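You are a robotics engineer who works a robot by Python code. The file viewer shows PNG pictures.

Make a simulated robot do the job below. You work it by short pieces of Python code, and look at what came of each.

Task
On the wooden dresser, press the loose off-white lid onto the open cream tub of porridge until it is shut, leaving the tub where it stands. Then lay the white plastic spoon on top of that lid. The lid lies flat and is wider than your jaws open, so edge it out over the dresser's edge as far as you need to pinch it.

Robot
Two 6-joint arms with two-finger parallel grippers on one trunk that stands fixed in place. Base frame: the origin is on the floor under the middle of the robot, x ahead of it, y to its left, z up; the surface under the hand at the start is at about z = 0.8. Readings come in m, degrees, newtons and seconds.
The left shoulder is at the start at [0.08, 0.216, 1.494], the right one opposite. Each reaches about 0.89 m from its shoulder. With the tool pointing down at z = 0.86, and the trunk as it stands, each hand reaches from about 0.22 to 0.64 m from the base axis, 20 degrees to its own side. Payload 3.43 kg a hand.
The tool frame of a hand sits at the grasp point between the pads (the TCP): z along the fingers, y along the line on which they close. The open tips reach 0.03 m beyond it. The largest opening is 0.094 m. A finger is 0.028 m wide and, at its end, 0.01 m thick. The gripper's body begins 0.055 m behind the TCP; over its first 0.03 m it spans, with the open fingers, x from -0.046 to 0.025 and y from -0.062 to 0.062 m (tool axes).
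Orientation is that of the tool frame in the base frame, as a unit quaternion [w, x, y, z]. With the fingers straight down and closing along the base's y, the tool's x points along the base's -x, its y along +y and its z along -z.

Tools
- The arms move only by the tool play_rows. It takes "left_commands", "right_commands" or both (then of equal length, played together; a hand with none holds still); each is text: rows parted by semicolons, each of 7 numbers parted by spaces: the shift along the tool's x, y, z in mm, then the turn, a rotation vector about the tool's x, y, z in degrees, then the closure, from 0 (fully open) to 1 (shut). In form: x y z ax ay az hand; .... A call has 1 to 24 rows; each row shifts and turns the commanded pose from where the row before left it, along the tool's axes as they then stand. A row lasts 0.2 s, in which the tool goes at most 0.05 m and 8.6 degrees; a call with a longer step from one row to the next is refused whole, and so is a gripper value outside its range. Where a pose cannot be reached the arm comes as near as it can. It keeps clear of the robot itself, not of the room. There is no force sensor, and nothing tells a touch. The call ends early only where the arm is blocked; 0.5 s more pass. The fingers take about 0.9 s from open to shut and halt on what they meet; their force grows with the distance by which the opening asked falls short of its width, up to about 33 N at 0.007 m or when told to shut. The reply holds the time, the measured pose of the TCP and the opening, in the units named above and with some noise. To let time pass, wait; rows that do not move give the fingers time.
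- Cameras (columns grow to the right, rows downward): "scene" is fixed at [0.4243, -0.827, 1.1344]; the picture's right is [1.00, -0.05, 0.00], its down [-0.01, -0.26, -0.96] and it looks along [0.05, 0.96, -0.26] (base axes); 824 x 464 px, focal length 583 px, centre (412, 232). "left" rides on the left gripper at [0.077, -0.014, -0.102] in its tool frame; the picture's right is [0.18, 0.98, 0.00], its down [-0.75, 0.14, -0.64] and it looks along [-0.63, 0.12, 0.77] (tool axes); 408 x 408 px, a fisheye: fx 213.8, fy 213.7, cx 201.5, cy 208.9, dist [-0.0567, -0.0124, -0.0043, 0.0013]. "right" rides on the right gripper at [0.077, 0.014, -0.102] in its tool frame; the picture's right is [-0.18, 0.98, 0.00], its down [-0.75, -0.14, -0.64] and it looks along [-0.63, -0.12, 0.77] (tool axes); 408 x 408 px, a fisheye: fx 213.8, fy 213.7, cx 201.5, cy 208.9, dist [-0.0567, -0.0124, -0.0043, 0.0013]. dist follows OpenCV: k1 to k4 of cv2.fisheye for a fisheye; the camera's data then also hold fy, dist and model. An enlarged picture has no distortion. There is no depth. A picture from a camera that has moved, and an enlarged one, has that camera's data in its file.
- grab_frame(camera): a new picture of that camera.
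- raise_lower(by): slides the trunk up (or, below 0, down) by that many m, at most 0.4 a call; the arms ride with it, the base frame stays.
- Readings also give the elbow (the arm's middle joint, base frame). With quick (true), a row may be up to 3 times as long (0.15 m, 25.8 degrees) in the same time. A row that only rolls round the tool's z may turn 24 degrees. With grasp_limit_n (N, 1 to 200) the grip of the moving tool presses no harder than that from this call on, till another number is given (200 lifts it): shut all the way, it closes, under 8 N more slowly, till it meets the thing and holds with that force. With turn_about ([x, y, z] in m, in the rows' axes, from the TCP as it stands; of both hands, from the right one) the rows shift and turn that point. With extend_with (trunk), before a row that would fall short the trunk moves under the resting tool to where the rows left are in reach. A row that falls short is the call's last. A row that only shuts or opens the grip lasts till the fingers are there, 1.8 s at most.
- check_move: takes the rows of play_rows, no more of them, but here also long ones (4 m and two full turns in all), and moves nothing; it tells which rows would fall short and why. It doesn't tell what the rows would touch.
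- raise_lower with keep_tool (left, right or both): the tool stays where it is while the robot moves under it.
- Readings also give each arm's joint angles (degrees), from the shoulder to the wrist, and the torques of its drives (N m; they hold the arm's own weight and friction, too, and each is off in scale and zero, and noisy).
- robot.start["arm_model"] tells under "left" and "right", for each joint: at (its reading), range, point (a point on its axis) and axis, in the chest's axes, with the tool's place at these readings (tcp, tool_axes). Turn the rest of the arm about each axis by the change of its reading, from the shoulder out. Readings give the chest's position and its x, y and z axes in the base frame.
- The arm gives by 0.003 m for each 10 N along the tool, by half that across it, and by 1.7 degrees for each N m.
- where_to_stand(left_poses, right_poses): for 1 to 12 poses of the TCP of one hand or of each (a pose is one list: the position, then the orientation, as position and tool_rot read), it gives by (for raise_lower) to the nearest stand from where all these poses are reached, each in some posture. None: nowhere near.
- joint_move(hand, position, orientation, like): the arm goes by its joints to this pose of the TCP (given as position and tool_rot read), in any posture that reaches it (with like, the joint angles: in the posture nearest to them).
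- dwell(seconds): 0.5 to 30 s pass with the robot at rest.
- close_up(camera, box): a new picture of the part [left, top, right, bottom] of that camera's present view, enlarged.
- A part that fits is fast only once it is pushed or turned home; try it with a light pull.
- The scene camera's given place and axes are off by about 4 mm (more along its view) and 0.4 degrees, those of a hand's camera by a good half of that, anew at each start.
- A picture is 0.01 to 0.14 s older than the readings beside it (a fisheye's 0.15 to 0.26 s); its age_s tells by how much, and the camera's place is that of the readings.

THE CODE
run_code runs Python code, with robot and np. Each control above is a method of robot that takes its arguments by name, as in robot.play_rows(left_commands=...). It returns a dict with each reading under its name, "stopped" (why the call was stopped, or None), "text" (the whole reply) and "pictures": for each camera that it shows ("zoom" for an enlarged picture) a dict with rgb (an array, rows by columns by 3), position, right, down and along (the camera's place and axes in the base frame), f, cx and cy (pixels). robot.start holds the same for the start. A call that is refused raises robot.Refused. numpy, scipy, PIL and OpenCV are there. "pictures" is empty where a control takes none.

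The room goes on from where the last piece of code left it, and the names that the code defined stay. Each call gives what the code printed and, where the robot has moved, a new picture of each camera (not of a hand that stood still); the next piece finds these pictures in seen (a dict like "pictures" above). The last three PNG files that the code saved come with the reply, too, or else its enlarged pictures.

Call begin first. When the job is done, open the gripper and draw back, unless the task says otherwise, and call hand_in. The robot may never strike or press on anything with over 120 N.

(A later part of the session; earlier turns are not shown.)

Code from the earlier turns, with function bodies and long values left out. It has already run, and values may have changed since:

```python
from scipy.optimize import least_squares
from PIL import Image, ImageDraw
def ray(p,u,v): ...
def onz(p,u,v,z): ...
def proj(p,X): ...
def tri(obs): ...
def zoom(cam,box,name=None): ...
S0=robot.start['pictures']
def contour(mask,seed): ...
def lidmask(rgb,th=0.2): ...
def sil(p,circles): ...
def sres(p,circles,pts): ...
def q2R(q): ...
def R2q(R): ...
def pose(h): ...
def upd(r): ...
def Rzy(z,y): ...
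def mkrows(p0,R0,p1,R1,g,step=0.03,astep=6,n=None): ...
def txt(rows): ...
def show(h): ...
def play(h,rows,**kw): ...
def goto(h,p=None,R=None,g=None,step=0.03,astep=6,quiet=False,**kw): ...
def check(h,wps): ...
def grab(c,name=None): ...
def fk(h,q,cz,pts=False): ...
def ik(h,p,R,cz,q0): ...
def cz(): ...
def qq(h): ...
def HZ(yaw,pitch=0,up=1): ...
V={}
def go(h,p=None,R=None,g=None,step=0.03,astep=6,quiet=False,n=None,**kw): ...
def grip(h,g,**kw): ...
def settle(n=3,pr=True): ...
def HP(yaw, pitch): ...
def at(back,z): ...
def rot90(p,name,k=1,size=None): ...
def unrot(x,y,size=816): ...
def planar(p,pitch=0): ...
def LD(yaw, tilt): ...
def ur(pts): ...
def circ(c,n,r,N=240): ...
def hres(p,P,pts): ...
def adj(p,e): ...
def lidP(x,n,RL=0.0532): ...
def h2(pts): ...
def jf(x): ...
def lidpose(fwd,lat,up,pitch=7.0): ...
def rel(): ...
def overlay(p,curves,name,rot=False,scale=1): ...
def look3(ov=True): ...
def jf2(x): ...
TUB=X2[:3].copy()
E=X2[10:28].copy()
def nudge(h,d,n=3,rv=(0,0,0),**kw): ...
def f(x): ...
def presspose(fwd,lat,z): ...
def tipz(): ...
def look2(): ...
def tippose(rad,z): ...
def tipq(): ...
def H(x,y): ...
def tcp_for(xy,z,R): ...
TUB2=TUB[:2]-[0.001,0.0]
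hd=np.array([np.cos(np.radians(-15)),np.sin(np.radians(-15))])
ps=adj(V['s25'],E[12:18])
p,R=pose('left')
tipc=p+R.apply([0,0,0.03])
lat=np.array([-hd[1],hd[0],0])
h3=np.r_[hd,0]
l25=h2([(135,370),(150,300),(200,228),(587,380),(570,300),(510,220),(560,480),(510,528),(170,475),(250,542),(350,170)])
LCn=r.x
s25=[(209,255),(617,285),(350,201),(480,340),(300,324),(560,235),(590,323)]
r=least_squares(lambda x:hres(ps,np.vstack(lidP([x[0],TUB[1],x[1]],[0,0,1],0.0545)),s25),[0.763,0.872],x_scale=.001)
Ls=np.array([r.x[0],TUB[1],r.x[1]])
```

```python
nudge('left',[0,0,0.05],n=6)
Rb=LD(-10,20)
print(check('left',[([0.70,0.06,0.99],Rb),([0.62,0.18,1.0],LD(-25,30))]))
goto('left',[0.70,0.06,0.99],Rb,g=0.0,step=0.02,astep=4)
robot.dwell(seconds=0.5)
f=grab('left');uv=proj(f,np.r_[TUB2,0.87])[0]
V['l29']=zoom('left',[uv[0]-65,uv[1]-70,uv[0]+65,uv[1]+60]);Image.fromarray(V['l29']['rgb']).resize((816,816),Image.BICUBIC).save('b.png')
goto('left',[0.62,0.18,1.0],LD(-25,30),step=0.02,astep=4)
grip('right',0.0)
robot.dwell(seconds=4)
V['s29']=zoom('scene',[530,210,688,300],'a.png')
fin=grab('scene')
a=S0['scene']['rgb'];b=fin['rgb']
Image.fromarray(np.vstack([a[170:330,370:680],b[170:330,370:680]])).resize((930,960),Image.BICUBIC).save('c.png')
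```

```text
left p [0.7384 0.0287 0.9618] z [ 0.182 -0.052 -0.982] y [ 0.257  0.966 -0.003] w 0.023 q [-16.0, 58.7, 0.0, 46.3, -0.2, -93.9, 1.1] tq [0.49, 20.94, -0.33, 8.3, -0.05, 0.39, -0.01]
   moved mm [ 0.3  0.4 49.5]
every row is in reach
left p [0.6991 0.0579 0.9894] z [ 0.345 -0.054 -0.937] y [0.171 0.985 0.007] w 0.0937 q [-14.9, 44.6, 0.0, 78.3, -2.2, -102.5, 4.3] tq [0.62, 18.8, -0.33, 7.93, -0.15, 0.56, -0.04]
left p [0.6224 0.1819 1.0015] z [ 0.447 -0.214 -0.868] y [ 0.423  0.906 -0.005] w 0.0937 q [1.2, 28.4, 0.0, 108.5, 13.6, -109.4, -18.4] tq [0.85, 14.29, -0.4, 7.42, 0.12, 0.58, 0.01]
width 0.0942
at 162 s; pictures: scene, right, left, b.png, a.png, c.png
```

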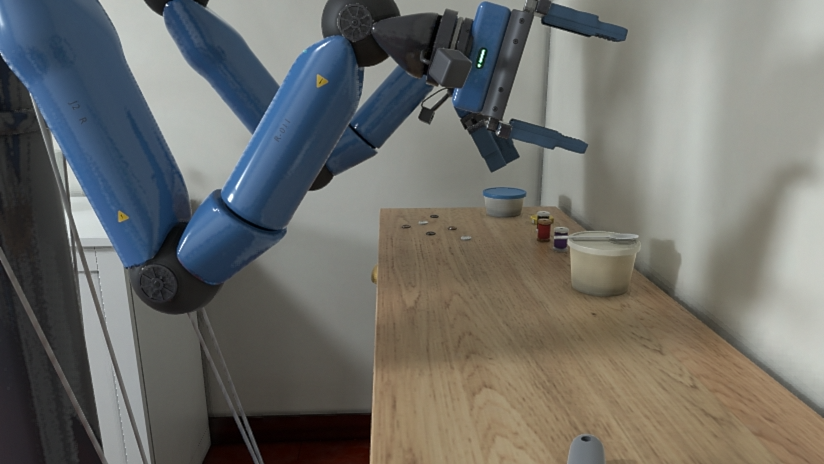

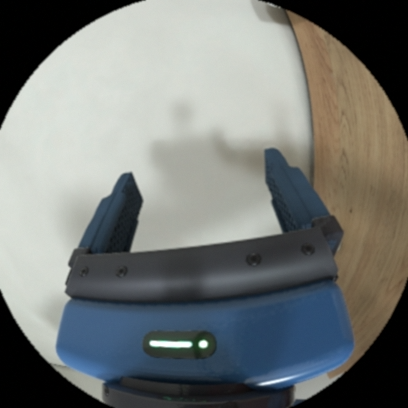

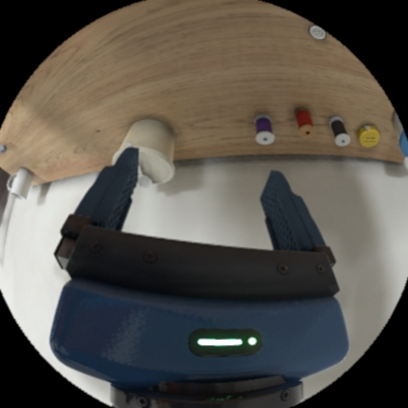

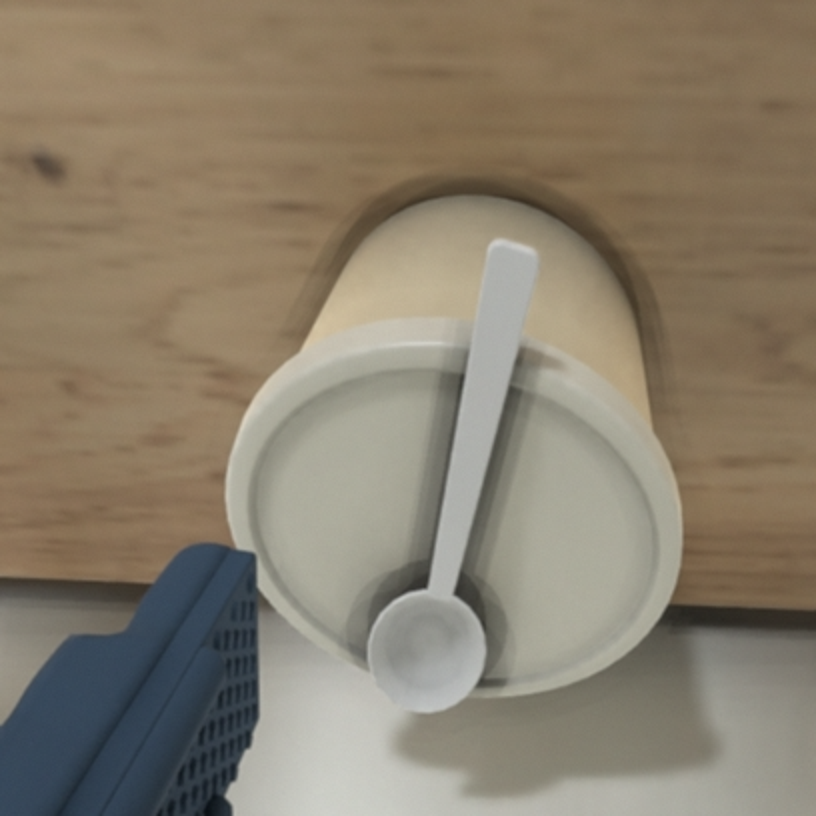

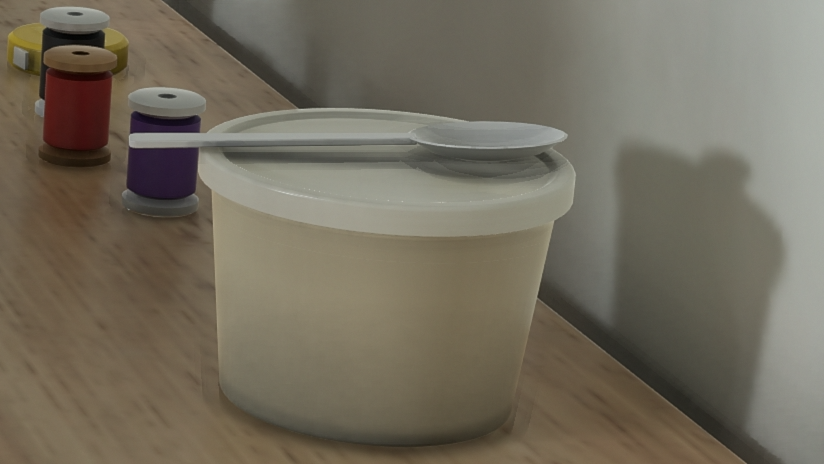

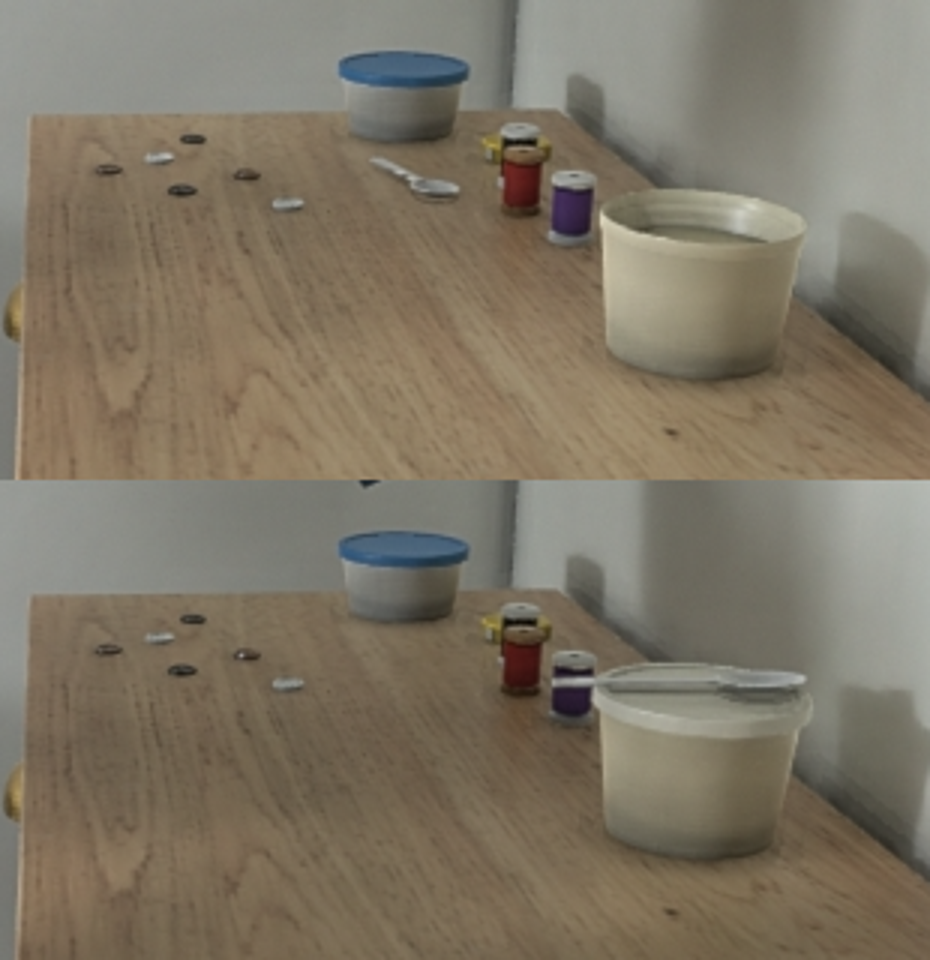

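Request:
hand_in()

```text
Handed in.
```

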